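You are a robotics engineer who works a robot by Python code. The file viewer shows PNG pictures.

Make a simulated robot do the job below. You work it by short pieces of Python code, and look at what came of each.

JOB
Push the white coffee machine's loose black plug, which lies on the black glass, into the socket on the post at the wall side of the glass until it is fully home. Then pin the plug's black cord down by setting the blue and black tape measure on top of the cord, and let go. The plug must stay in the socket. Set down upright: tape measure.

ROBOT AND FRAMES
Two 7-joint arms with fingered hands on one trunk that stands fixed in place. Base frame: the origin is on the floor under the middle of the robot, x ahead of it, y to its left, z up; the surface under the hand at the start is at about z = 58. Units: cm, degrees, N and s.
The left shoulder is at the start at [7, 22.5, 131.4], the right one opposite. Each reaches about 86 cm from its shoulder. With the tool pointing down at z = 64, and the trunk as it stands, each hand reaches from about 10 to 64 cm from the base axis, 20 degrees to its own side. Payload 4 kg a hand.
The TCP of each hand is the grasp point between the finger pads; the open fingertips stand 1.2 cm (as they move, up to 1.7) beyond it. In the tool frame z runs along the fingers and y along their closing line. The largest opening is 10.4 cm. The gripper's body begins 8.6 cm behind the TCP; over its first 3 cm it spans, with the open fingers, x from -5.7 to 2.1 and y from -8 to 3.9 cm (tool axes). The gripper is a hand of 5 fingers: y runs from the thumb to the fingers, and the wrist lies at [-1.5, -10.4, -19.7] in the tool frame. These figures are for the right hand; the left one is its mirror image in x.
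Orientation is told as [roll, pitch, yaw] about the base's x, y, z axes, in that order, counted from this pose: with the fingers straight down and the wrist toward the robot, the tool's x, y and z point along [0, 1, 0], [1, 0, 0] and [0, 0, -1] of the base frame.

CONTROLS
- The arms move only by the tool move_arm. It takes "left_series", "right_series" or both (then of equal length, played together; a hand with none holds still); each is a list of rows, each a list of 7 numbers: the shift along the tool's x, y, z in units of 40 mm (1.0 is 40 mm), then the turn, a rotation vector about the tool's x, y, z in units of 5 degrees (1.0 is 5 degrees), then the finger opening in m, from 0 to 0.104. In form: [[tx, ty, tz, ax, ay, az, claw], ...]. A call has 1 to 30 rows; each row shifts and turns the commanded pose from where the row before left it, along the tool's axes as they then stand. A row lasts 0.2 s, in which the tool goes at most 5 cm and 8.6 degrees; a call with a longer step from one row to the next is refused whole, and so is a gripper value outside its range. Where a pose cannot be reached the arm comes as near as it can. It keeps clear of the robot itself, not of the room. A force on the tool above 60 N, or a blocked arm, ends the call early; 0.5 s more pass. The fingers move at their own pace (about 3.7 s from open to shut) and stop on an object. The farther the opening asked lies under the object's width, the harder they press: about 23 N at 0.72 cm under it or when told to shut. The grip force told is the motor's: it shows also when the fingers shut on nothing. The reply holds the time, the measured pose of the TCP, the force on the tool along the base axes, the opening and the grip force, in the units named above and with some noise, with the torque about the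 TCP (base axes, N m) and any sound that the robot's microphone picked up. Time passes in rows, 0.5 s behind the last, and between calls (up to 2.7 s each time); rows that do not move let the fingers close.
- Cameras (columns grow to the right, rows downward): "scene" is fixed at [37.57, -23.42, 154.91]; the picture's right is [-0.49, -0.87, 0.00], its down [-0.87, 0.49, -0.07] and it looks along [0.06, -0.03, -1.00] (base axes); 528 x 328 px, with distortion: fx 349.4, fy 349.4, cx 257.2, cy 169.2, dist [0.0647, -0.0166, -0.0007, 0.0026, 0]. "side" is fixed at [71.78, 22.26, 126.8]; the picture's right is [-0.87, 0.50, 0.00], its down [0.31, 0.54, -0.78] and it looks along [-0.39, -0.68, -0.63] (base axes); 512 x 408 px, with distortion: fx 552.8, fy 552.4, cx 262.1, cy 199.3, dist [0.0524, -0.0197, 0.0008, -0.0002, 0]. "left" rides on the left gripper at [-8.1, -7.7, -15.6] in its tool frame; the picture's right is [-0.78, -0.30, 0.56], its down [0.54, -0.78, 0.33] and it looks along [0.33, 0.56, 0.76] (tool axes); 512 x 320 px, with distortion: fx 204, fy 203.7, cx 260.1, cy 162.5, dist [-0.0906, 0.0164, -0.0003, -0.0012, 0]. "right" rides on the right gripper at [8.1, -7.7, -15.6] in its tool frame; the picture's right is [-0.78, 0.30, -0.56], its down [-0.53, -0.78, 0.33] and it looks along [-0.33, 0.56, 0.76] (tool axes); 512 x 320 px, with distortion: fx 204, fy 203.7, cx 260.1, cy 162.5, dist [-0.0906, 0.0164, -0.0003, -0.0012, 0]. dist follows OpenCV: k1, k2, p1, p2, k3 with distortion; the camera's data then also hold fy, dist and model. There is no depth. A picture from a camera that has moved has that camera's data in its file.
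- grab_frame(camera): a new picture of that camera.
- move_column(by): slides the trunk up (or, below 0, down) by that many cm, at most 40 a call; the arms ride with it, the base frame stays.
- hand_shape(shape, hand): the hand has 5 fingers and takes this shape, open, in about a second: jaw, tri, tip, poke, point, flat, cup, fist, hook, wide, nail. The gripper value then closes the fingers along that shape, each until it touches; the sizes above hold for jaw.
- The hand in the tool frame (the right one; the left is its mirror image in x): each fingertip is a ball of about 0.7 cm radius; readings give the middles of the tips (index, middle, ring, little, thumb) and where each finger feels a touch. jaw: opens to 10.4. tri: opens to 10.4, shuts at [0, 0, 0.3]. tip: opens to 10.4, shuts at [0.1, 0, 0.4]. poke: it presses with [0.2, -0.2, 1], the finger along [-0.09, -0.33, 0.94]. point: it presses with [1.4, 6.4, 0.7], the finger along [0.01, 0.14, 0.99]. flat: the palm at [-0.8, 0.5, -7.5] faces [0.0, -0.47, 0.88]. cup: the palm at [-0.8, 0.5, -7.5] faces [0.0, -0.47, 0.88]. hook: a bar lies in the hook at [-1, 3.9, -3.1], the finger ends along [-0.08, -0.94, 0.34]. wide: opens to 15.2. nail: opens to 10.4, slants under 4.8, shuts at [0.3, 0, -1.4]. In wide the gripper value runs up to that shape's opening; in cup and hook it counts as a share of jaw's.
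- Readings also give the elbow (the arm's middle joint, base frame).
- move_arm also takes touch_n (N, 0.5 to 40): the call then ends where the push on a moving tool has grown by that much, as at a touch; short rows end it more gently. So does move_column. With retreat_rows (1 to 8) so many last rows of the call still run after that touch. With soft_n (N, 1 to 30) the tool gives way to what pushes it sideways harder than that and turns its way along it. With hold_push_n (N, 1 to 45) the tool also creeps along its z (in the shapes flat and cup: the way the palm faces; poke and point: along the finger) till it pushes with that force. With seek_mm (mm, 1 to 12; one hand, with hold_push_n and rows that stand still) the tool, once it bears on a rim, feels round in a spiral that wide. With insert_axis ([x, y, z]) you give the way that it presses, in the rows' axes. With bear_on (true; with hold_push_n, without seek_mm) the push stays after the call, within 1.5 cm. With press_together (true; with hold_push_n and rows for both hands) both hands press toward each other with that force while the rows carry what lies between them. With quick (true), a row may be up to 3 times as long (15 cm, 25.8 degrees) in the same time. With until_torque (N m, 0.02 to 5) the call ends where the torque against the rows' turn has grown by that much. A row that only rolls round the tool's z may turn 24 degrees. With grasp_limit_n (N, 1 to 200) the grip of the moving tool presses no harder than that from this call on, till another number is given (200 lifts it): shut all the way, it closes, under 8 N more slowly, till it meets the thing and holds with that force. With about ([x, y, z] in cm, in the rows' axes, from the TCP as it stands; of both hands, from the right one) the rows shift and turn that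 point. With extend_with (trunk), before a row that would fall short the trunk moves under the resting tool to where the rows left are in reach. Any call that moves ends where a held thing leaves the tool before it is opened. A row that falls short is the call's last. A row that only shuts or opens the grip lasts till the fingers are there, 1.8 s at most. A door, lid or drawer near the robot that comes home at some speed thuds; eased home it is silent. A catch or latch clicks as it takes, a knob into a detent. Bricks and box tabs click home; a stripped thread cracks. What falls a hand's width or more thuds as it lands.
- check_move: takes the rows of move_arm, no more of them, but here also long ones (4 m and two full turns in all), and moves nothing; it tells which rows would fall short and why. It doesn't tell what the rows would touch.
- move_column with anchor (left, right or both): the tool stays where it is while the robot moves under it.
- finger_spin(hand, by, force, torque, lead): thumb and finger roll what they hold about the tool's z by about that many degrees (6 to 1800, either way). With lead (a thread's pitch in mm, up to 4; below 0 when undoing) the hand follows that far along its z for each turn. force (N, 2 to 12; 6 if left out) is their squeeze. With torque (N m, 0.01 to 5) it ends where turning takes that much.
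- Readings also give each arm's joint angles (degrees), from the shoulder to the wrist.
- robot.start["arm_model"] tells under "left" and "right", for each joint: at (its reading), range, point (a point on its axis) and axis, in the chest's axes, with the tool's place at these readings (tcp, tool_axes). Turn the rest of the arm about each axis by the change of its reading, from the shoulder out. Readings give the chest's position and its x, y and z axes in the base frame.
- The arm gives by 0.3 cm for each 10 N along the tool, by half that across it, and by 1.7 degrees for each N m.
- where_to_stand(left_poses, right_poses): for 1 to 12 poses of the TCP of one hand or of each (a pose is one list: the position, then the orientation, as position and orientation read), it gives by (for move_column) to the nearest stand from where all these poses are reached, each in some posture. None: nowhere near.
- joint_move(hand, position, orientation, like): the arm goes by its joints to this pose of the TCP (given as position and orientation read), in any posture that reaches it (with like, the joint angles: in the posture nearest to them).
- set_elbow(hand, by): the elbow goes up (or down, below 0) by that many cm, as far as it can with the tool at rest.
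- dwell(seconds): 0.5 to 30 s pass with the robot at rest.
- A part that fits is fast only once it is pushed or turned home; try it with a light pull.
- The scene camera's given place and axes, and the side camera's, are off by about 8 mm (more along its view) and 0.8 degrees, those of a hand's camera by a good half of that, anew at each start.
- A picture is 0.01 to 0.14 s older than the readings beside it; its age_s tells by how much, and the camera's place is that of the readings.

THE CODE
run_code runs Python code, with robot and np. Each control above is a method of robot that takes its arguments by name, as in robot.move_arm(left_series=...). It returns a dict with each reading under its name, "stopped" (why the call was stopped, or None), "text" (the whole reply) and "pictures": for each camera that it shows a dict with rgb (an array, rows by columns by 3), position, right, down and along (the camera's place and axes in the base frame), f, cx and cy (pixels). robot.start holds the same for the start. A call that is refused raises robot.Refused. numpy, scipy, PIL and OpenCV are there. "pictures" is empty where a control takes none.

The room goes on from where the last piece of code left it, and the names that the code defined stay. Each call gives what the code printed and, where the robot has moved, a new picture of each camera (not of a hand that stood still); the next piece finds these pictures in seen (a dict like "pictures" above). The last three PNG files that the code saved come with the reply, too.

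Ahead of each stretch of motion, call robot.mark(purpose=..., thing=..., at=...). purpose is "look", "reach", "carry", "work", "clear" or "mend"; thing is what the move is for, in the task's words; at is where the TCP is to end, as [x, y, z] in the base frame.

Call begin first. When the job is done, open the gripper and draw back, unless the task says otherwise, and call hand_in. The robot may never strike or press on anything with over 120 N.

Request:
begin()

```text
The code runs in /workdir/runs/start0.
t: 0.0
left_position: [36.71, -7.06, 94.88]
left_orientation: [0.1, 0.0, 0.1]
left_wrist_force: [-0.2, 0.3, -1.3]
left_wrist_torque: [0.02, 0.04, -0.01]
left_width: 10.37
left_grasp_force: 0.1
left_shape: jaw
left_fingertips: [[-0.61, 5.83, 0.21], [1.18, 5.92, 0.42], [2.75, 5.94, -0.03], [4.25, 5.75, -1.9], [-0.06, -5.87, 0.21]]
left_joint angles: [30.1, 4.7, -74.7, 114.8, -5.7, -108.4, 72.9]
left_elbow: [23.88, 23.23, 102.97]
right_position: [38.52, -50.48, 85.36]
right_orientation: [0.0, 0.0, 0.2]
right_wrist_force: [0.2, 0.1, 0.1]
right_wrist_torque: [0.0, 0.01, 0.0]
right_width: 10.39
right_grasp_force: 0.1
right_shape: jaw
right_fingertips: [[0.61, 5.78, 0.26], [-1.16, 5.93, 0.39], [-2.81, 5.89, 0.06], [-4.28, 5.66, -1.92], [0.0, -5.96, 0.18]]
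right_joint angles: [-33.8, 83.8, -12.4, 98.6, 32.9, -12.6, 51.6]
right_elbow: [6.11, -55.14, 127.04]
trunk travel left (down, up): [-80.9, 13.1]
chest position: [0.03, -0.1, 131.46]
chest axes: [[1.0, 0.0002, -0.0001], [-0.0002, 1.0, 0.0002], [0.0001, -0.0002, 1.0]]
at 0 s; pictures: scene, right, left, side
```

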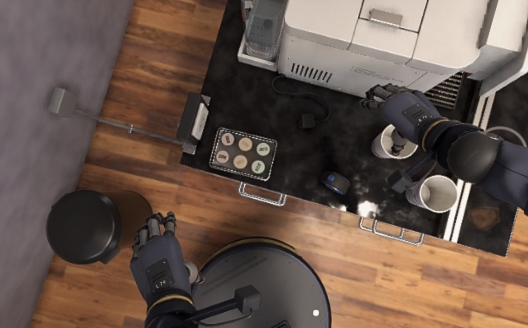

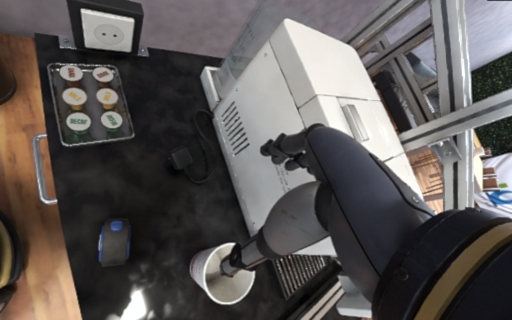

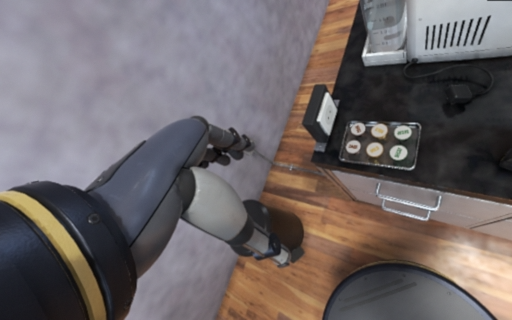

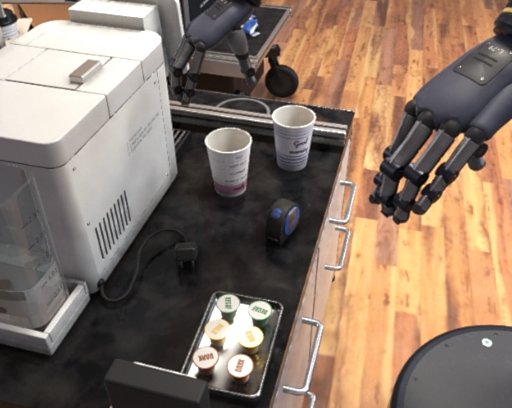

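```python
import cv2, numpy as np
from PIL import Image
S=robot.start
print(S.keys())
for k,p in S['pictures'].items():
    print(k,{a:(b if a!='rgb' else b.shape) for a,b in p.items()})
print(S['arm_model'])
def up(p,box,s,name,gamma=1.0,grid=0):
    im=p['rgb'] if isinstance(p,dict) else p
    x0,y0,x1,y1=box
    c=np.asarray(im)[y0:y1,x0:x1].astype(np.float32)/255
    c=(np.clip(c,0,1)**gamma*255).astype(np.uint8)
    c=cv2.resize(c,None,fx=s,fy=s,interpolation=cv2.INTER_CUBIC)
    if grid:
        for x in range((x0//grid+1)*grid,x1,grid):
            X=int((x-x0+0.5)*s); cv2.line(c,(X,0),(X,8),(255,255,0),1); cv2.putText(c,str(x),(X-10,20),0,0.35,(255,255,0),1)
        for y in range((y0//grid+1)*grid,y1,grid):
            Y=int((y-y0+0.5)*s); cv2.line(c,(0,Y),(8,Y),(255,255,0),1); cv2.putText(c,str(y),(10,Y+4),0,0.35,(255,255,0),1)
    if name: Image.fromarray(c).save(name)
    return c
P=S['pictures']
up(P['scene'],(160,20,460,240),4,'a.png',0.6,20)
up(P['side'],(60,130,360,408),4,'b.png',0.6,20)
up(P['right'],(20,0,280,320),4,'c.png',0.6,20)
```

```text
dict_keys(['stopped', 'text', 't', 'left_position', 'left_orientation', 'left_wrist_force', 'left_wrist_torque', 'left_width', 'left_grasp_force', 'left_shape', 'left_fingertips', 'left_joint angles', 'left_elbow', 'right_position', 'right_orientation', 'right_wrist_force', 'right_wrist_torque', 'right_width', 'right_grasp_force', 'right_shape', 'right_fingertips', 'right_joint angles', 'right_elbow', 'trunk travel left (down, up)', 'chest position', 'chest axes', 'pictures', 'arm_model'])
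scene {'position': array([ 37.57, -23.42, 154.91]), 'right': array([-0.4866, -0.8736,  0.    ]), 'down': array([-0.8715,  0.4854, -0.0693]), 'along': array([ 0.0605, -0.0337, -0.9976]), 'f': 349.4, 'cx': 257.2, 'cy': 169.2, 'fy': 349.4, 'dist': array([ 0.0647, -0.0166, -0.0007,  0.0026,  0.    ]), 'model': 'radial', 'age_s': 0.076, 'rgb': (328, 528, 3)}
right {'position': array([ 30.71, -42.4 , 100.99]), 'right': array([ 0.2966, -0.7764,  0.5561]), 'down': array([-0.7762, -0.5353, -0.3332]), 'along': array([ 0.5564, -0.3327, -0.7614]), 'f': 204.0, 'cx': 260.1, 'cy': 162.5, 'fy': 203.7, 'dist': array([-0.0906,  0.0164, -0.0003, -0.0012,  0.    ]), 'model': 'radial', 'age_s': 0.08, 'rgb': (320, 512, 3)}
left {'position': array([ 28.87, -15.22, 110.34]), 'right': array([-0.2949, -0.7755, -0.5582]), 'down': array([-0.7782,  0.5339, -0.3306]), 'along': array([ 0.5544,  0.337 , -0.761 ]), 'f': 204.0, 'cx': 260.1, 'cy': 162.5, 'fy': 203.7, 'dist': array([-0.0906,  0.0164, -0.0003, -0.0012,  0.    ]), 'model': 'radial', 'age_s': 0.089, 'rgb': (320, 512, 3)}
side {'position': array([ 71.78,  22.26, 126.8 ]), 'right': array([-0.8682,  0.4962,  0.    ]), 'down': array([ 0.3104,  0.5431, -0.7802]), 'along': array([-0.3871, -0.6774, -0.6256]), 'f': 552.8, 'cx': 262.1, 'cy': 199.3, 'fy': 552.4, 'dist': array([ 0.0524, -0.0197,  0.0008, -0.0002,  0.    ]), 'model': 'radial', 'age_s': 0.076, 'rgb': (408, 512, 3)}
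{'left': {'at': [30.11, 4.68, -74.69, 114.79, -5.71, -108.45, 72.88], 'range': [[-66.0, 170.0], [-23.0, 147.0], [-147.0, 147.0], [2.0, 144.0], [-164.0, 164.0], [-115.0, 115.0], [-172.0, 172.0]], 'point': [[6.98, 15.53, 0.0], [6.98, 22.53, 0.0], [11.94, 23.34, -8.53], [24.03, 23.29, -28.32], [25.49, 13.64, -25.66], [26.2, -5.48, -16.8], [29.5, -5.47, -21.2]], 'axis': [[0.0, -1.0, 0.0002], [0.865, 0.0001, 0.5018], [-0.5002, -0.0814, 0.8621], [-0.8235, -0.2632, -0.5026], [-0.0334, 0.9068, -0.4202], [-0.7631, -0.2947, -0.5752], [-0.6017, -0.0011, 0.7987]], 'slides': [False, False, False, False, False, False, False], 'tcp': [36.64, -6.95, -36.53], 'tool_axes': [[-0.0009, 1.0, 0.0007], [1.0, 0.0009, -0.0002], [-0.0002, 0.0007, -1.0]]}, 'right': {'at': [-33.75, 83.84, -12.35, 98.63, 32.92, -12.59, 51.62], 'range': [[-66.0, 170.0], [-23.0, 147.0], [-147.0, 147.0], [2.0, 144.0], [-164.0, 164.0], [-115.0, 115.0], [-172.0, 172.0]], 'point': [[6.98, -15.47, 0.01], [6.98, -22.47, 0.01], [6.39, -32.31, -0.87], [6.41, -55.23, -4.36], [13.39, -55.49, -11.68], [28.05, -51.87, -26.39], [31.36, -51.87, -30.79]], 'axis': [[0.0, -1.0, 0.0002], [-0.8315, 0.0001, 0.5555], [-0.0596, -0.9942, -0.089], [0.7174, -0.1047, 0.6888], [0.6952, 0.1717, -0.698], [0.6268, -0.6202, 0.4717], [0.6018, 0.0008, -0.7986]], 'slides': [False, False, False, False, False, False, False], 'tcp': [38.49, -50.36, -46.12], 'tool_axes': [[-0.0012, 1.0, 0.0001], [1.0, 0.0012, 0.0], [0.0, 0.0001, -1.0]]}}
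at 0 s; pictures: a.png, b.png, c.png
```

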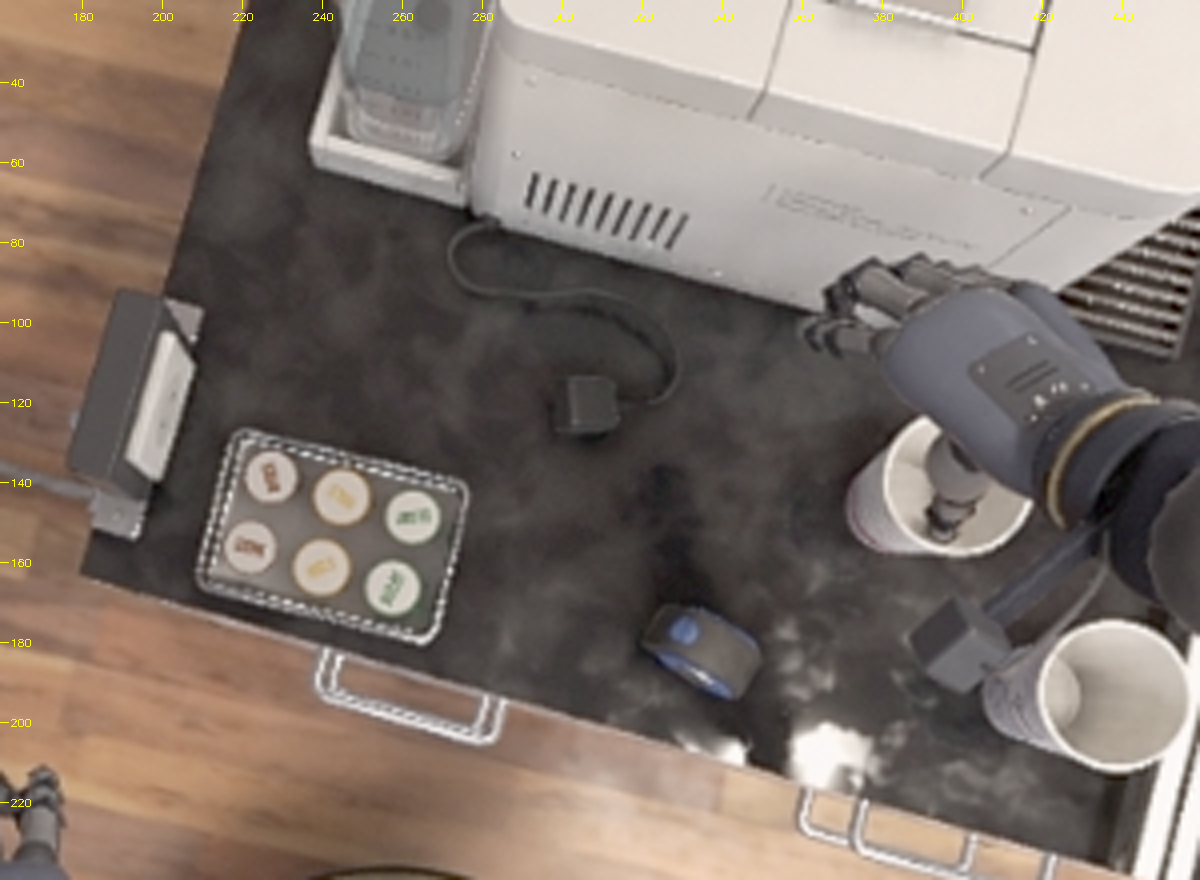

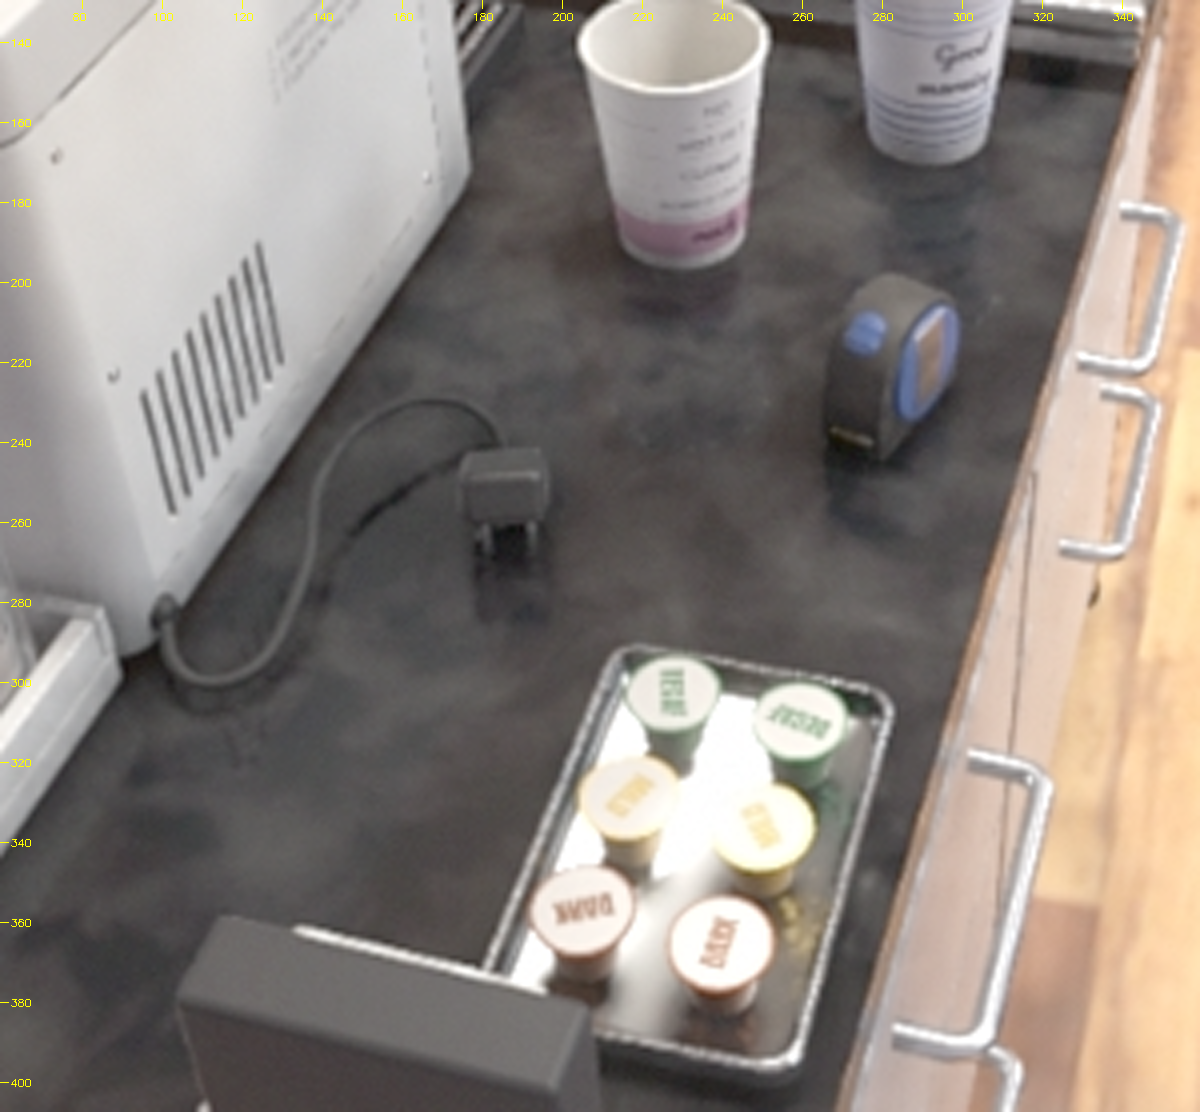

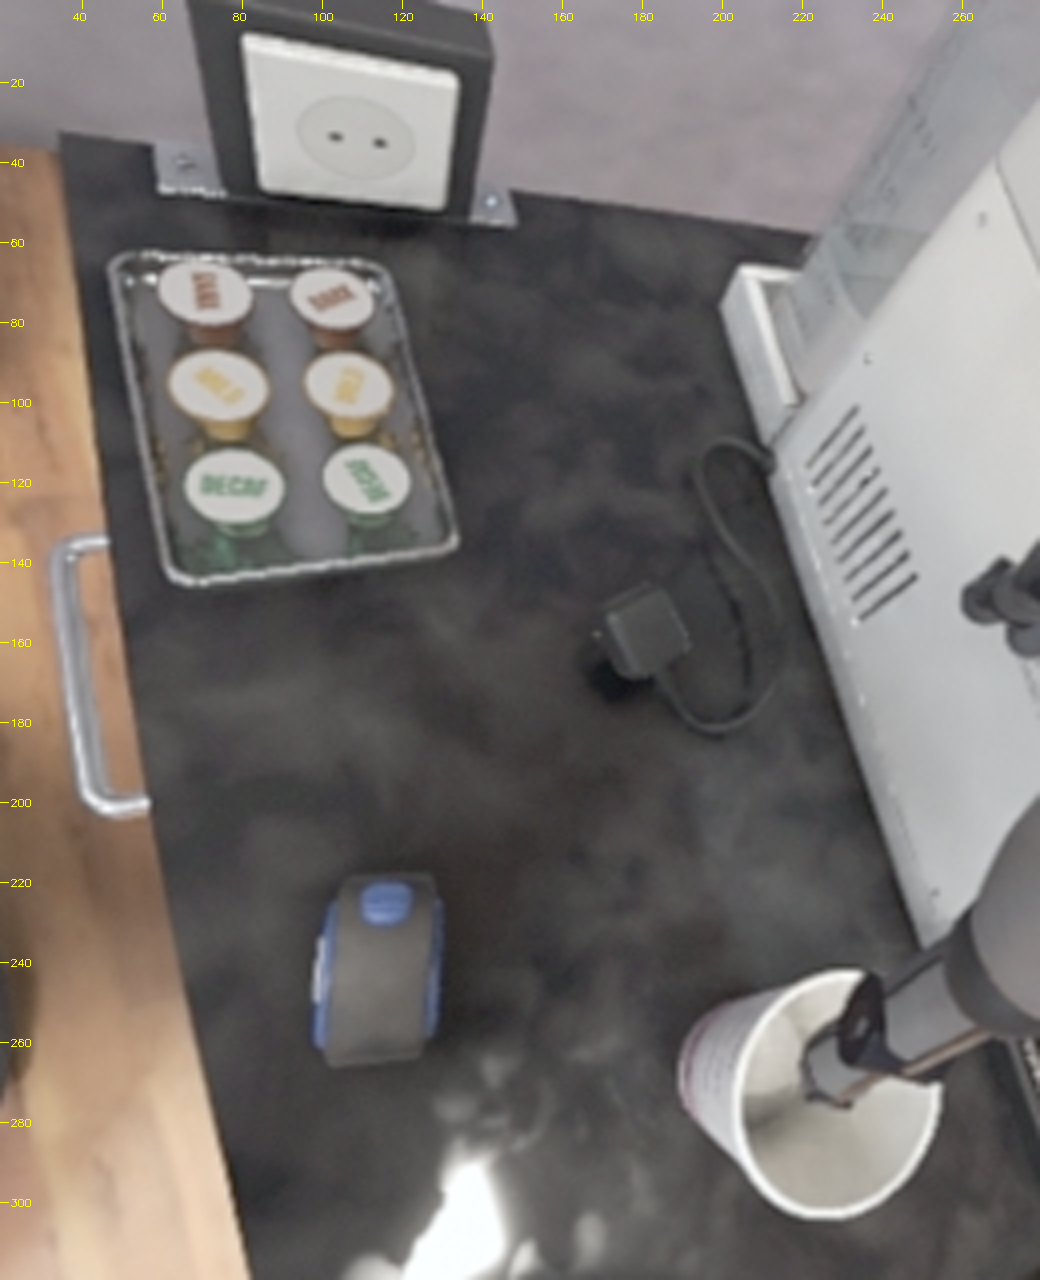

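```python
def avg(cam,n=8):
    ims=[];p=None
    for i in range(n):
        r=robot.grab_frame(camera=cam); p=r['pictures'][cam]; ims.append(np.asarray(p['rgb']).astype(np.float32))
    q=dict(p); q['rgb']=np.mean(ims,0); return q
A={c:avg(c,12) for c in ['scene','side','right','left']}
for c in A: print(c,A[c]['position'],A[c]['along'])
def hcat(L,name):
    h=max(i.shape[0] for i in L)
    Image.fromarray(np.hstack([np.pad(i,((0,h-i.shape[0]),(0,4),(0,0))) for i in L])).save(name)
def upn(p,box,s,lo=None,hi=None,grid=10):
    x0,y0,x1,y1=box
    im=p['rgb'].astype(np.float32)
    c=im[y0:y1,x0:x1]
    lo=np.percentile(c,0.5) if lo is None else lo; hi=np.percentile(c,99.7) if hi is None else hi
    return up((im-lo)/(hi-lo)*255,box,s,None,0.8,grid)
hcat([upn(A['scene'],(285,95,335,145),12),upn(A['side'],(160,222,210,272),12)],'a.png')
hcat([upn(A['right'],(155,135,205,185),12),upn(A['left'],(435,68,485,118),12)],'b.png')
hcat([upn(A['right'],(55,0,155,65),8),upn(A['left'],(295,78,350,160),10)],'c.png')
```

```text
scene [ 37.57 -23.42 154.91] [ 0.0605 -0.0337 -0.9976]
side [ 71.78  22.26 126.8 ] [-0.3871 -0.6774 -0.6256]
right [ 30.71 -42.4  100.99] [ 0.5564 -0.3327 -0.7614]
left [ 28.87 -15.22 110.34] [ 0.5544  0.337  -0.761 ]
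at 0 s; pictures: a.png, b.png, c.png
```

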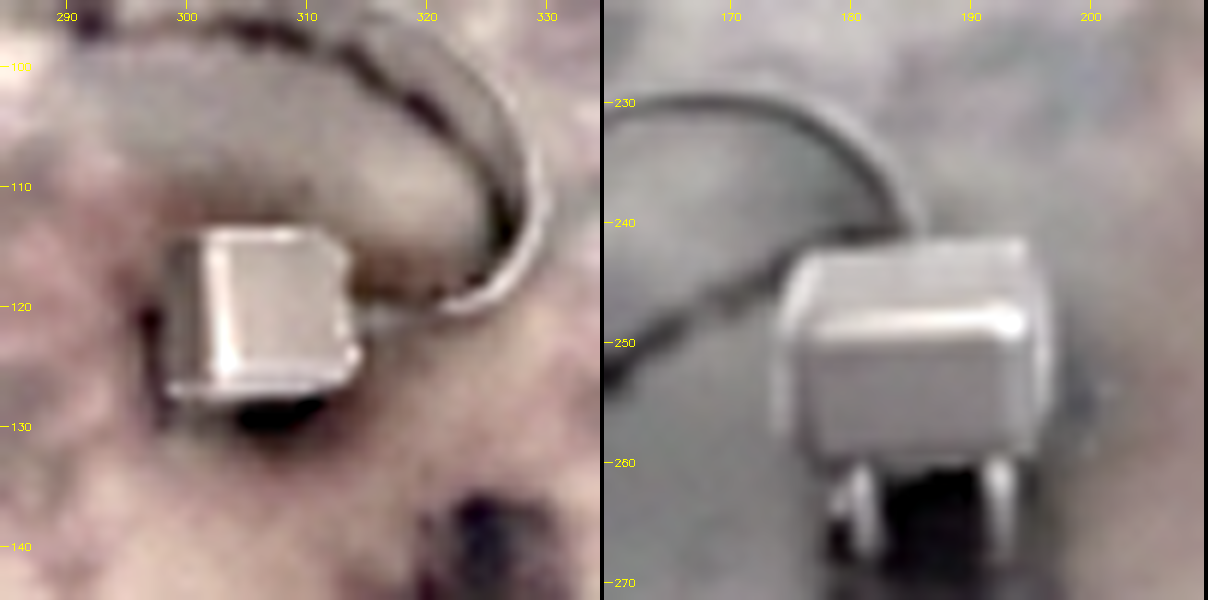

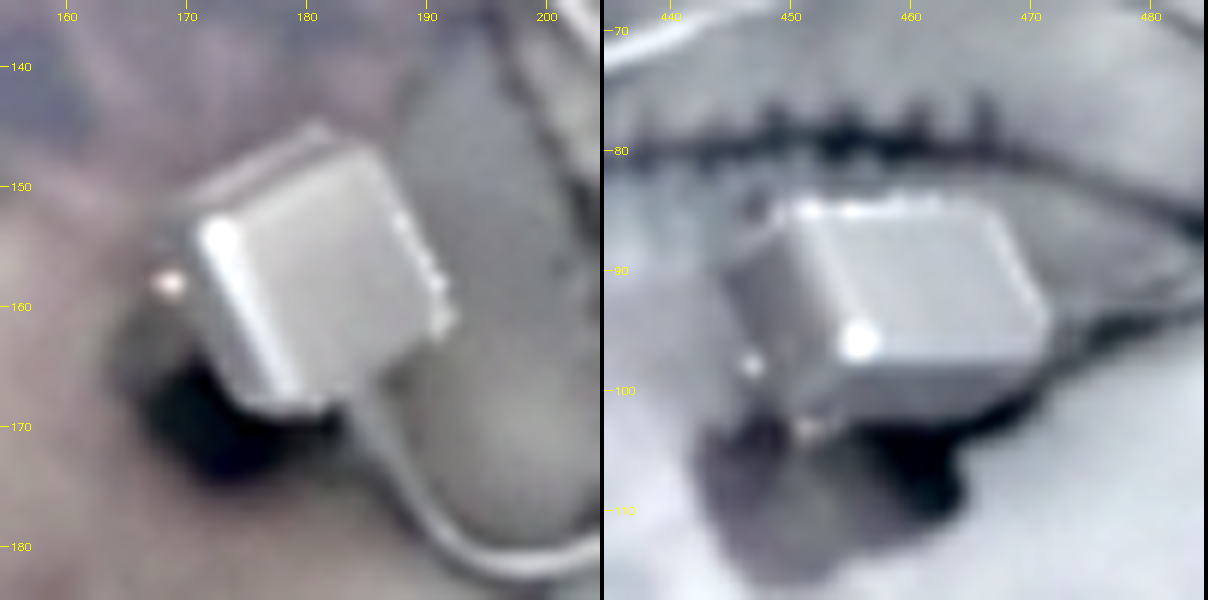

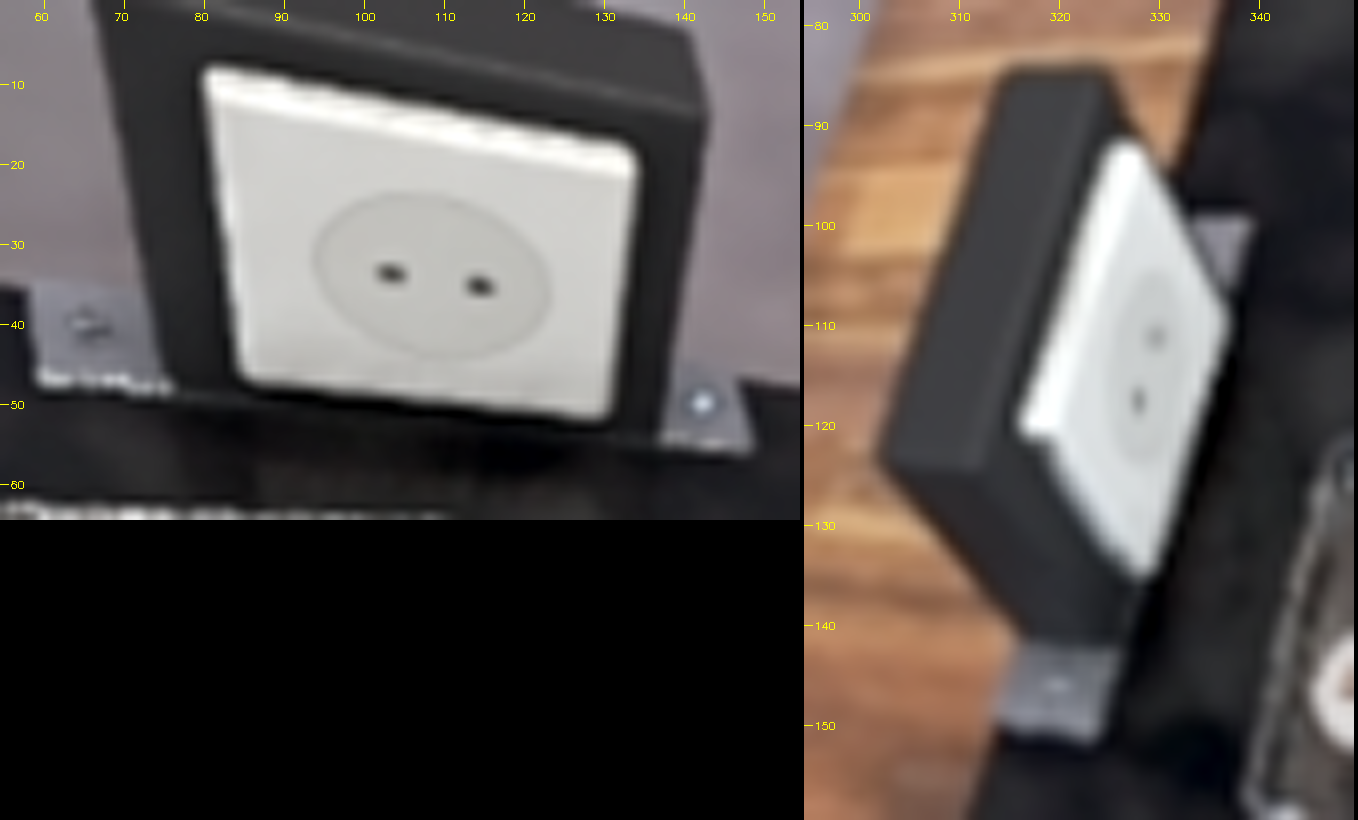

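```python
from scipy.spatial.transform import Rotation as Rot
from scipy.optimize import least_squares
def Kof(p): return np.array([[p['f'],0,p['cx']],[0,p['fy'],p['cy']],[0,0,1.]])
def Rof(p):
    M=np.array([p['right'],p['down'],p['along']],float).T
    u,s,v=np.linalg.svd(M); return u@v
def proj(p,X):
    X=np.atleast_2d(np.array(X,float)); c=(X-p['position'])@Rof(p)
    x=c[:,0]/c[:,2]; y=c[:,1]/c[:,2]; k1,k2,p1,p2,k3=p['dist']; r2=x*x+y*y
    d=1+k1*r2+k2*r2**2+k3*r2**3
    xd=x*d+2*p1*x*y+p2*(r2+2*x*x); yd=y*d+p1*(r2+2*y*y)+2*p2*x*y
    return np.stack([p['f']*xd+p['cx'],p['fy']*yd+p['cy']],1)
def ray(p,uv):
    n=cv2.undistortPointsIter(np.array([[uv]],float),Kof(p),np.array(p['dist']),None,None,(3,100,1e-10))[0,0]
    d=Rof(p)@np.array([n[0],n[1],1]); return d/np.linalg.norm(d)
def onz(p,uv,z):
    d=ray(p,uv); return p['position']+d*(z-p['position'][2])/d[2]
def tri(L):
    M=np.zeros((3,3));b=np.zeros(3)
    for p,uv in L:
        d=ray(p,uv);Q=np.eye(3)-np.outer(d,d);M+=Q;b+=Q@p['position']
    X=np.linalg.solve(M,b)
    return X,[np.round(proj(p,X)[0]-uv,1) for p,uv in L]
np.set_printoptions(precision=2,suppress=True,linewidth=150)
up(A['scene'],(170,50,310,215),7,'a.png',0.7,10)
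up(A['left'],(295,10,512,230),6,'b.png',0.7,10)
up(A['side'],(90,270,330,408),6,'c.png',0.7,10)
```

```text
at 0 s; pictures: a.png, b.png, c.png
```

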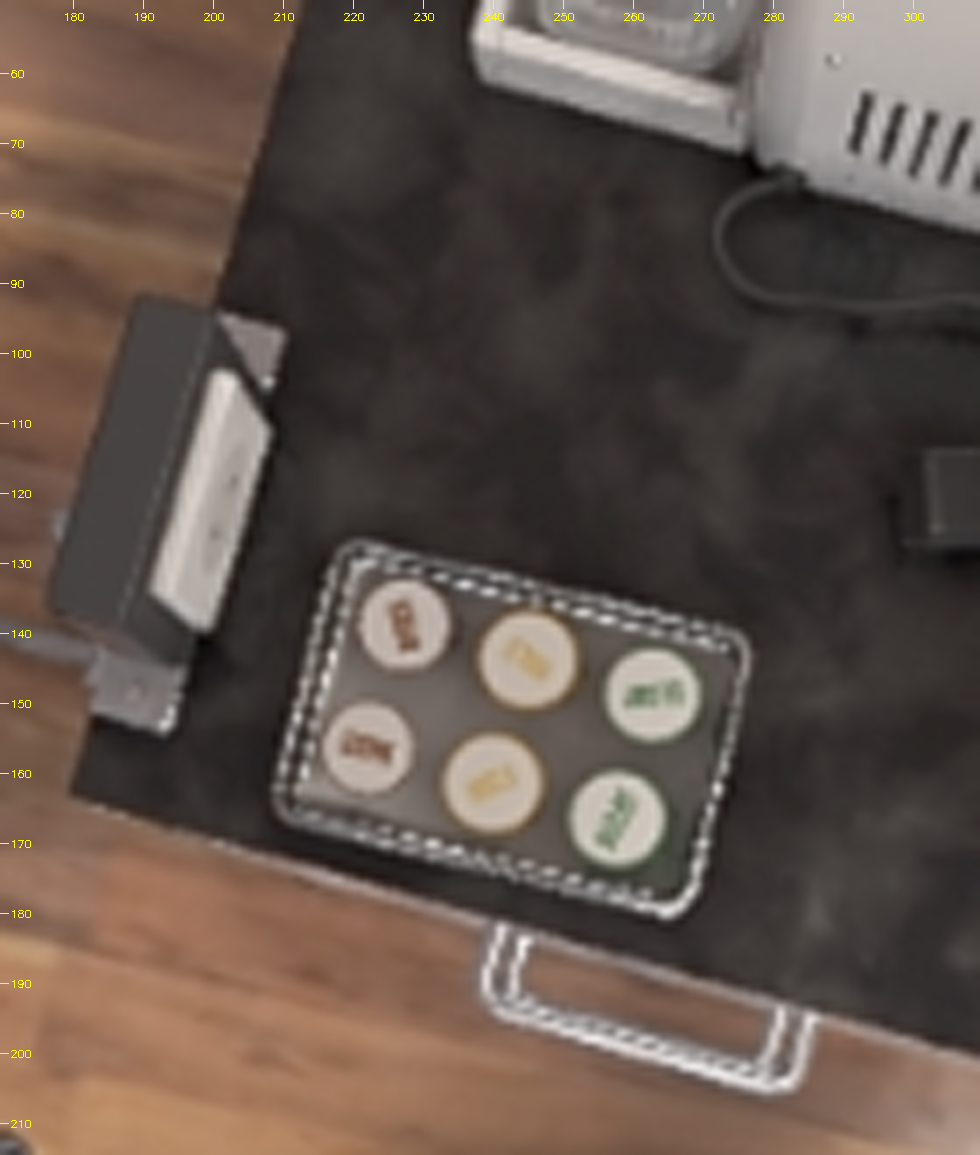

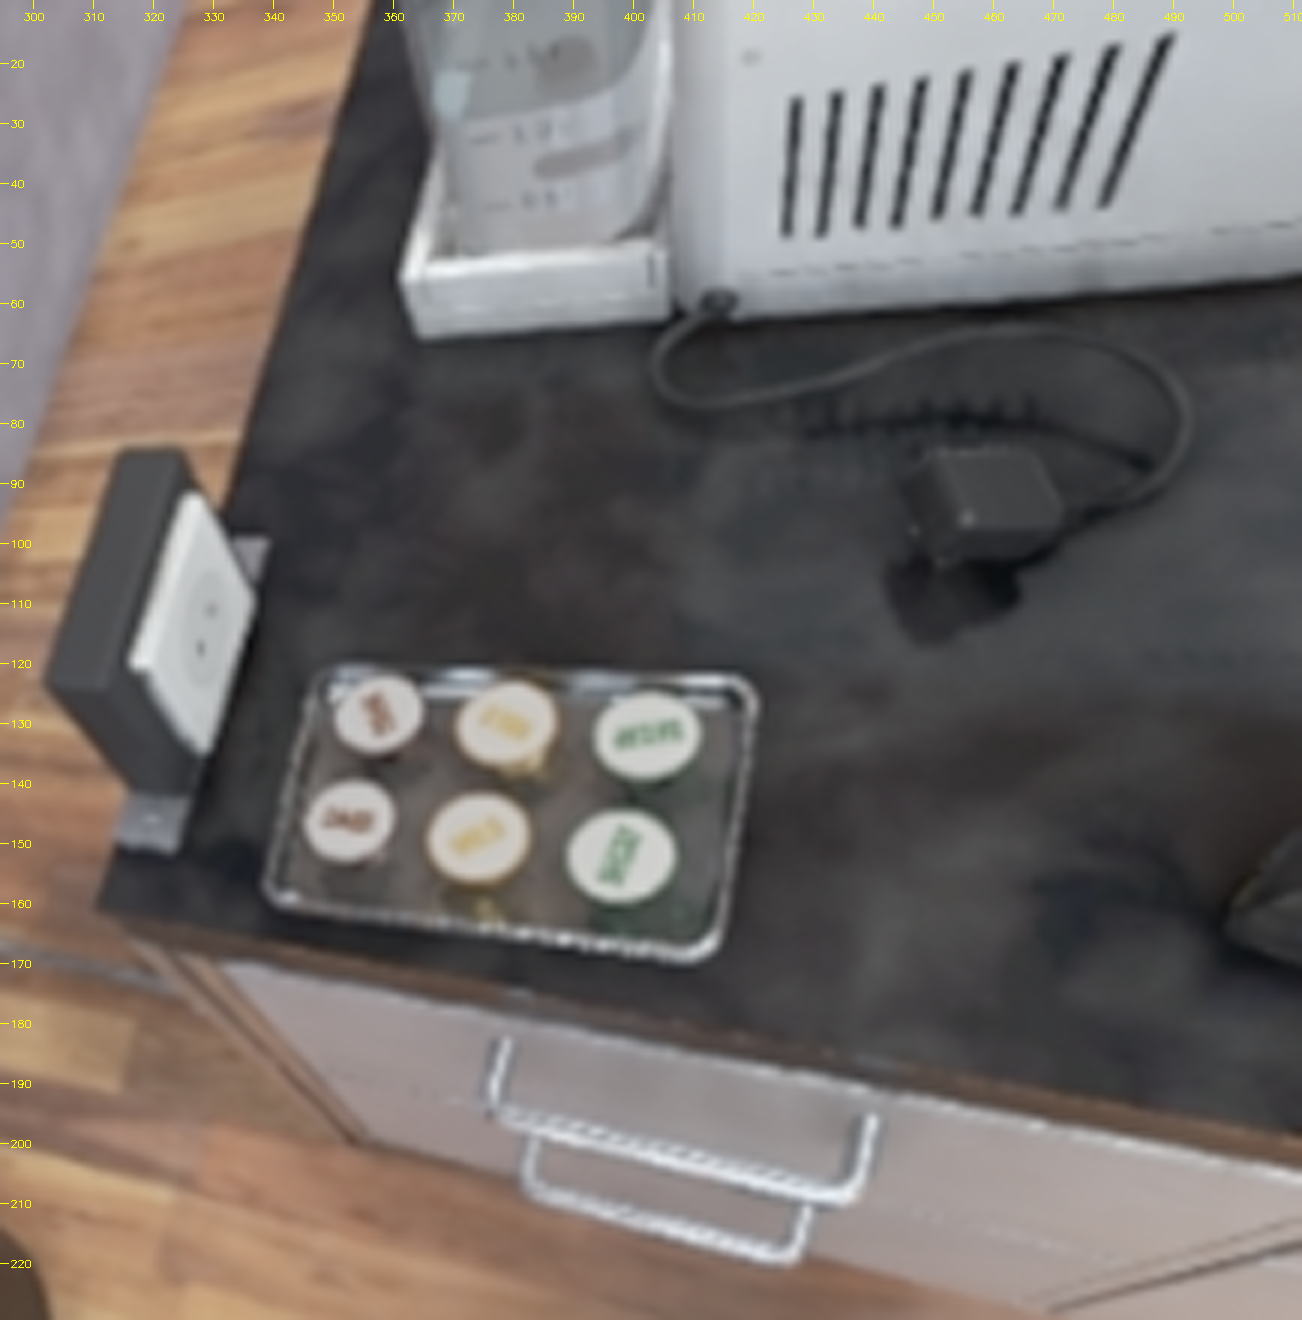

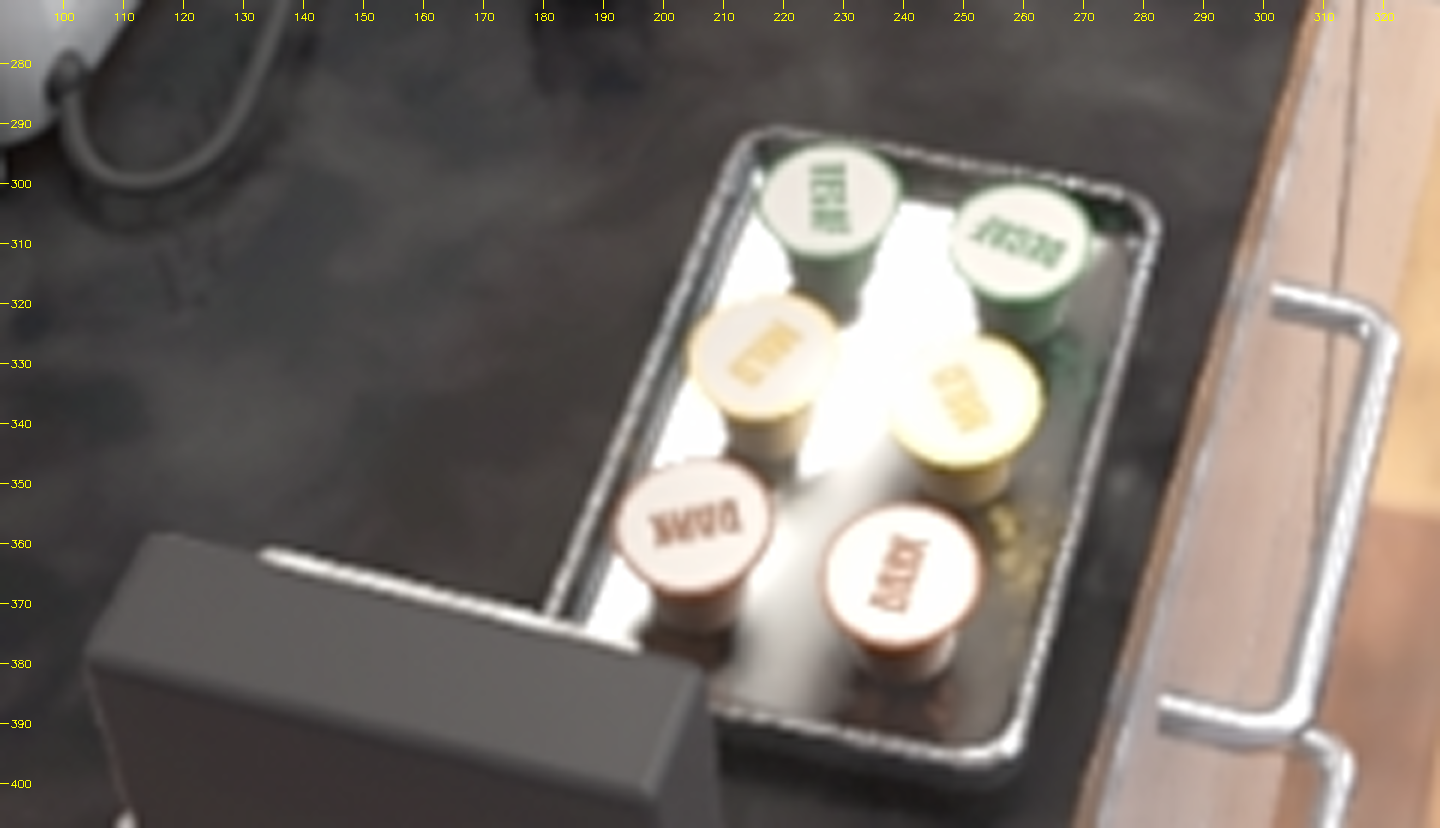

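```python
def cc(x0,y0,s): return lambda X,Y:(x0+X/s-0.5,y0+Y/s-0.5)
s7=cc(170,50,7); s4=cc(160,20,4); l6=cc(295,10,6); d6=cc(90,270,6); d4=cc(60,130,4); r4=cc(20,0,4); r8=cc(55,0,8)
OBS={
'D1':dict(scene=s7(404,625),left=l6(379,714),side=d6(694,525),right=r4(332,297)),
'D2':dict(scene=s7(368,748),left=l6(349,821),side=d6(903,575),right=r4(205,292)),
'M1':dict(scene=s7(528,660),left=l6(507,724),side=d6(765,355),right=r4(348,386)),
'M2':dict(scene=s7(493,782),left=l6(479,837),side=d6(965,401),right=r4(219,386)),
'G1':dict(scene=s7(653,695),left=l6(647,735),side=d6(830,200),right=r4(366,480)),
'G2':dict(scene=s7(618,818),left=l6(621,855),side=d6(1021,242),right=r4(234,486)),
'sl':dict(scene=s7(835,59),left=l6(751,57),side=d4(114,375),right=r4(868,358)),
'sh':dict(scene=s4(531,81),side=d4(56,156),right=r4(982,218)),
'sf':dict(scene=s4(718,273),side=d4(428,177),right=r4(935,893)),
'v1t':dict(scene=s7(868,93),left=l6(797,97),side=d4(144,390),right=r4(857,407)),
'v1b':dict(scene=s7(854,152),left=l6(787,237),side=d4(173,514),right=r4(808,470)),
'v9t':dict(scene=s4(686,214),left=l6(1169,35),side=d4(259,242),right=r4(916,576)),
'v9b':dict(scene=s4(668,248),left=l6(1103,207),side=d4(281,364),right=r4(861,620)),
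'h1':dict(scene=s7(233,484),left=l6(211,610),right=r8(480,286)),
'h2':dict(scene=s7(215,532),left=l6(201,649),right=r8(391,273)),
'ps':dict(scene=s7(136,692),left=l6(152,819),right=r8(88,323)),
'cc':dict(scene=s7(71,793),left=l6(97,907),right=r4(60,131)),
'tb':dict(scene=s4(684,629),side=d4(866,330),right=r4(386,902)),
}
for k,o in OBS.items(): print(k,*tri([(A[c],np.array(u)) for c,u in o.items()]))
def adj(p,v):
    q=dict(p); R0=Rof(p); R=R0@Rot.from_rotvec(np.radians(v[3:])).as_matrix()
    q['position']=p['position']+R0@v[:3]; q['right'],q['down'],q['along']=R.T; return q
cams=['scene','side','right','left']
sig={'scene':[.5,.5,.9,.5,.5,.5],'side':[.5,.5,.9,.5,.5,.5],'right':[.3,.3,.4,.3,.3,.3],'left':[.3,.3,.4,.3,.3,.3]}
keys=list(OBS)
X0=np.array([tri([(A[c],np.array(u)) for c,u in OBS[k].items()])[0] for k in keys])
def res(v):
    C={c:adj(A[c],v[6*i:6*i+6]) for i,c in enumerate(cams)}
    X=v[24:].reshape(-1,3); r=[v[6*i:6*i+6]/sig[c] for i,c in enumerate(cams)]
    for k,x in zip(keys,X):
        for c,u in OBS[k].items(): r.append((proj(C[c],x)[0]-u)/(0.25 if k[0] in 'DMGh' else 0.45))
    return np.concatenate(r)
sol=least_squares(res,np.r_[np.zeros(24),X0.ravel()],loss='soft_l1')
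DV={c:sol.x[6*i:6*i+6] for i,c in enumerate(cams)}
C={c:adj(A[c],DV[c]) for c in cams}
print(DV,sol.cost)
for k,o in OBS.items(): print(k,*tri([(C[c],np.array(u)) for c,u in o.items()]))
```

```text
D1 [ 55.25 -22.35  61.74] [array([-5.5, -1. ]), array([2.9, 0.6]), array([ 1., -4.]), array([1.5, 2.4])]
D2 [ 51.74 -18.86  61.72] [array([-5.5, -0.9]), array([3. , 1.1]), array([ 0.2, -4.3]), array([1.5, 2.4])]
M1 [ 51.73 -25.88  61.7 ] [array([-5.4, -0.9]), array([3.3, 0.8]), array([ 0.8, -3.4]), array([1.7, 2.2])]
M2 [ 48.24 -22.39  61.7 ] [array([-5.5, -0.8]), array([3.3, 1.2]), array([-0.2, -3.9]), array([1.7, 2.4])]
G1 [ 48.22 -29.39  61.71] [array([-5.5, -0.9]), array([4., 1.]), array([ 0.5, -2.9]), array([1.8, 2. ])]
G2 [ 44.73 -25.89  61.73] [array([-5.5, -0.8]), array([3.8, 1.4]), array([-0.3, -3.4]), array([1.9, 2.3])]
sl [ 63.13 -44.69  72.43] [array([-5.9, -0.7]), array([ 4.8, -1.4]), array([ 1.4, -1.3]), array([1.3, 1.9])]
sh [ 62.92 -44.98  82.32] [array([-4.2, -0.7]), array([ 2.8, -2.2]), array([2.1, 3.6])]
sf [ 46.73 -57.67  66.76] [array([18.5,  8.6]), array([-2.2,  1.8]), array([ -5.5, -24. ])]
v1t [ 62.09 -45.7   70.39] [array([-5.6, -0.7]), array([ 4.9, -1.1]), array([ 1.3, -1. ]), array([1.5, 1.5])]
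v1b [ 62.22 -45.85  63.72] [array([-5.6, -0.3]), array([ 4.4, -1.1]), array([ 0.7, -1.2]), array([1.1, 1.7])]
v9t [ 55.37 -52.48  70.28] [array([-5.6, -0.6]), array([ 7.5, -1.8]), array([ 0.7, -0.2]), array([1.9, 1.3])]
v9b [ 55.47 -52.58  63.66] [array([-5.8, -0.9]), array([ 6.4, -1.8]), array([ 0.4, -0.8]), array([0.7, 2.1])]
h1 [ 61.48 -19.67  66.18] [array([-3.7,  0.4]), array([ 4.1, -1.1]), array([-0.5, -0.5])]
h2 [ 60.23 -18.33  66.1 ] [array([-3.3,  0.3]), array([ 3.7, -1. ]), array([-0.6, -0.4])]
ps [ 57.4  -12.57  61.44] [array([-2.9,  0.2]), array([ 3.3, -0.8]), array([-1.1, -0.6])]
cc [55.32 -8.49 60.96] [array([-2.9,  0.1]), array([ 3.5, -0.6]), array([-1.7, -1. ])]
tb [ 32.72 -41.08  64.77] [array([-4.1, -0.2]), array([ 0.3, -2. ]), array([2.9, 4.6])]
{'scene': array([-0.68, -0.19,  0.13,  0.12, -0.74,  0.17]), 'side': array([-0.07, -0.16,  0.82, -0.28, -0.12, -0.07]), 'right': array([ 0.1 , -0.03,  0.45, -0.01, -0.02, -0.22]), 'left': array([-0.05,  0.34, -0.42,  0.12,  0.12,  0.12])} 132.03009028840518
D1 [ 55.66 -22.07  61.4 ] [array([-0.1, -0.1]), array([-0. , -0.1]), array([ 0.2, -0. ]), array([0. , 0.1])]
D2 [ 52.16 -18.56  61.36] [array([-0., -0.]), array([0.2, 0.1]), array([-0.1,  0.1]), array([-0.1, -0.1])]
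M1 [ 52.14 -25.61  61.33] [array([ 0.1, -0.1]), array([-0.1,  0. ]), array([0.3, 0. ]), array([ 0.1, -0. ])]
M2 [ 48.64 -22.11  61.31] [array([-0. ,  0.1]), array([-0. ,  0.1]), array([-0.3, -0.1]), array([-0.1,  0. ])]
G1 [ 48.6  -29.14  61.32] [array([ 0. , -0.1]), array([0. , 0.1]), array([0.2, 0. ]), array([ 0.1, -0.1])]
G2 [ 45.11 -25.63  61.33] [array([-0., -0.]), array([-0. ,  0.1]), array([-0.1, -0.1]), array([-0.1,  0.1])]
sl [ 63.46 -44.48  72.2 ] [array([-0.3,  0.1]), array([ 0.1, -0.1]), array([-0.1, -0.2]), array([0.1, 0.2])]
sh [ 63.44 -44.51  82.08] [array([-0.,  0.]), array([-0.1, -0.1]), array([-0.,  0.])]
sf [ 47.25 -56.68  67.26] [array([22.2,  9. ]), array([-2.4,  1.1]), array([ -8.1, -28.8])]
v1t [ 62.42 -45.49  70.15] [array([-0. ,  0.1]), array([0.1, 0.1]), array([0. , 0.1]), array([ 0.3, -0.1])]
v1b [ 62.56 -45.62  63.48] [array([-0.1,  0.5]), array([ 0.1, -0.5]), array([-0.5,  0.1]), array([-0.1,  0.2])]
v9t [ 55.66 -52.22  70.08] [array([0.1, 0.1]), array([-0.2,  0.3]), array([0.1, 0.1]), array([ 0.3, -0.2])]
v9b [ 55.77 -52.31  63.44] [array([-0.3, -0.2]), array([ 0.2, -0.8]), array([-0.1, -0.2]), array([-0.8,  0.7])]
h1 [ 62.9  -19.04  64.38] [array([-0.2, -0. ]), array([0.3, 0. ]), array([-0. , -0.1])]
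h2 [ 61.63 -17.64  64.26] [array([ 0.1, -0. ]), array([-0.1, -0. ]), array([-0.,  0.])]
ps [ 58.84 -11.58  59.16] [array([0.2, 0.1]), array([-0.3, -0.1]), array([0.1, 0.2])]
cc [56.73 -7.28 58.52] [array([-0.1,  0.2]), array([ 0. , -0.1]), array([0.2, 0.1])]
tb [ 33.36 -40.6   64.5 ] [array([ 0.3, -0.1]), array([0.1, 0.2]), array([-0.3, -0.3])]
at 0 s; pictures: none, as the robot has not moved
```

```python
del OBS['sf']['scene']
sol=least_squares(res,sol.x,loss='soft_l1')
DV={c:sol.x[6*i:6*i+6] for i,c in enumerate(cams)}
C={c:adj(A[c],DV[c]) for c in cams}
print(DV,sol.cost)
for k,o in OBS.items(): print(k,tri([(C[c],np.array(u)) for c,u in o.items()])[0])
R0=np.array([[0,1,0],[1,0,0],[0,0,-1.]]).T
def Rt(o): return Rot.from_euler('xyz',o,degrees=True).as_matrix()@R0
def ori(R): return Rot.from_matrix(R@R0.T).as_euler('xyz',degrees=True)
def tips(r,h): return np.array(r[h+'_position'])+np.array(r[h+'_fingertips'])@Rt(r[h+'_orientation']).T
def over(p,box,s,pts=(),rad=None,lines=(),g=0.6,norm=False):
    c=(upn(p,box,s) if norm else up(p,box,s,None,g,10)).copy()
    f=lambda u:(int(round((u[0]-box[0]+.5)*s)),int(round((u[1]-box[1]+.5)*s)))
    for X in pts:
        u=proj(p,X)[0]; d=(np.array(X)-p['position'])@p['along']
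        cv2.circle(c,f(u),2,(255,0,0),-1)
        if rad: cv2.circle(c,f(u),int(rad*p['f']/d*s),(0,255,0),1)
    for a,b in lines:
        cv2.line(c,f(proj(p,a)[0]),f(proj(p,b)[0]),(0,255,0),1)
    return c
hcat([over(C['scene'],(120,200,200,290),8,tips(S,'left'),.7),over(C['scene'],(350,75,420,165),8,tips(S,'right'),.7)],'a.png')
hcat([over(C['side'],(360,140,500,230),6,tips(S,'left'),.7),over(C['side'],(165,20,275,110),6,tips(S,'right'),.7)],'b.png')
hcat([over(C['right'],(210,120,320,290),5,tips(S,'right'),.7),over(C['left'],(195,115,310,285),5,tips(S,'left'),.7)],'c.png')
```

```text
{'scene': array([-0.37, -0.2 ,  0.18,  0.12, -0.94,  0.07]), 'side': array([-0.12, -0.12,  0.74, -0.26, -0.07, -0.06]), 'right': array([ 0.08, -0.04,  0.39, -0.03,  0.01, -0.24]), 'left': array([-0.06,  0.36, -0.44,  0.11,  0.11,  0.1 ])} 15.660393856871218
D1 [ 55.67 -22.05  61.38]
D2 [ 52.16 -18.53  61.35]
M1 [ 52.14 -25.59  61.32]
M2 [ 48.64 -22.09  61.3 ]
G1 [ 48.6  -29.12  61.31]
G2 [ 45.11 -25.61  61.31]
sl [ 63.46 -44.45  72.2 ]
sh [ 63.44 -44.49  82.09]
sf [ 44.72 -62.95  62.54]
v1t [ 62.43 -45.46  70.16]
v1b [ 62.57 -45.6   63.48]
v9t [ 55.66 -52.2   70.09]
v9b [ 55.77 -52.29  63.45]
h1 [ 62.9  -19.01  64.36]
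h2 [ 61.63 -17.61  64.25]
ps [ 58.84 -11.54  59.13]
cc [56.72 -7.24 58.5 ]
tb [ 33.36 -40.59  64.5 ]
at 0 s; pictures: a.png, b.png, c.png
```

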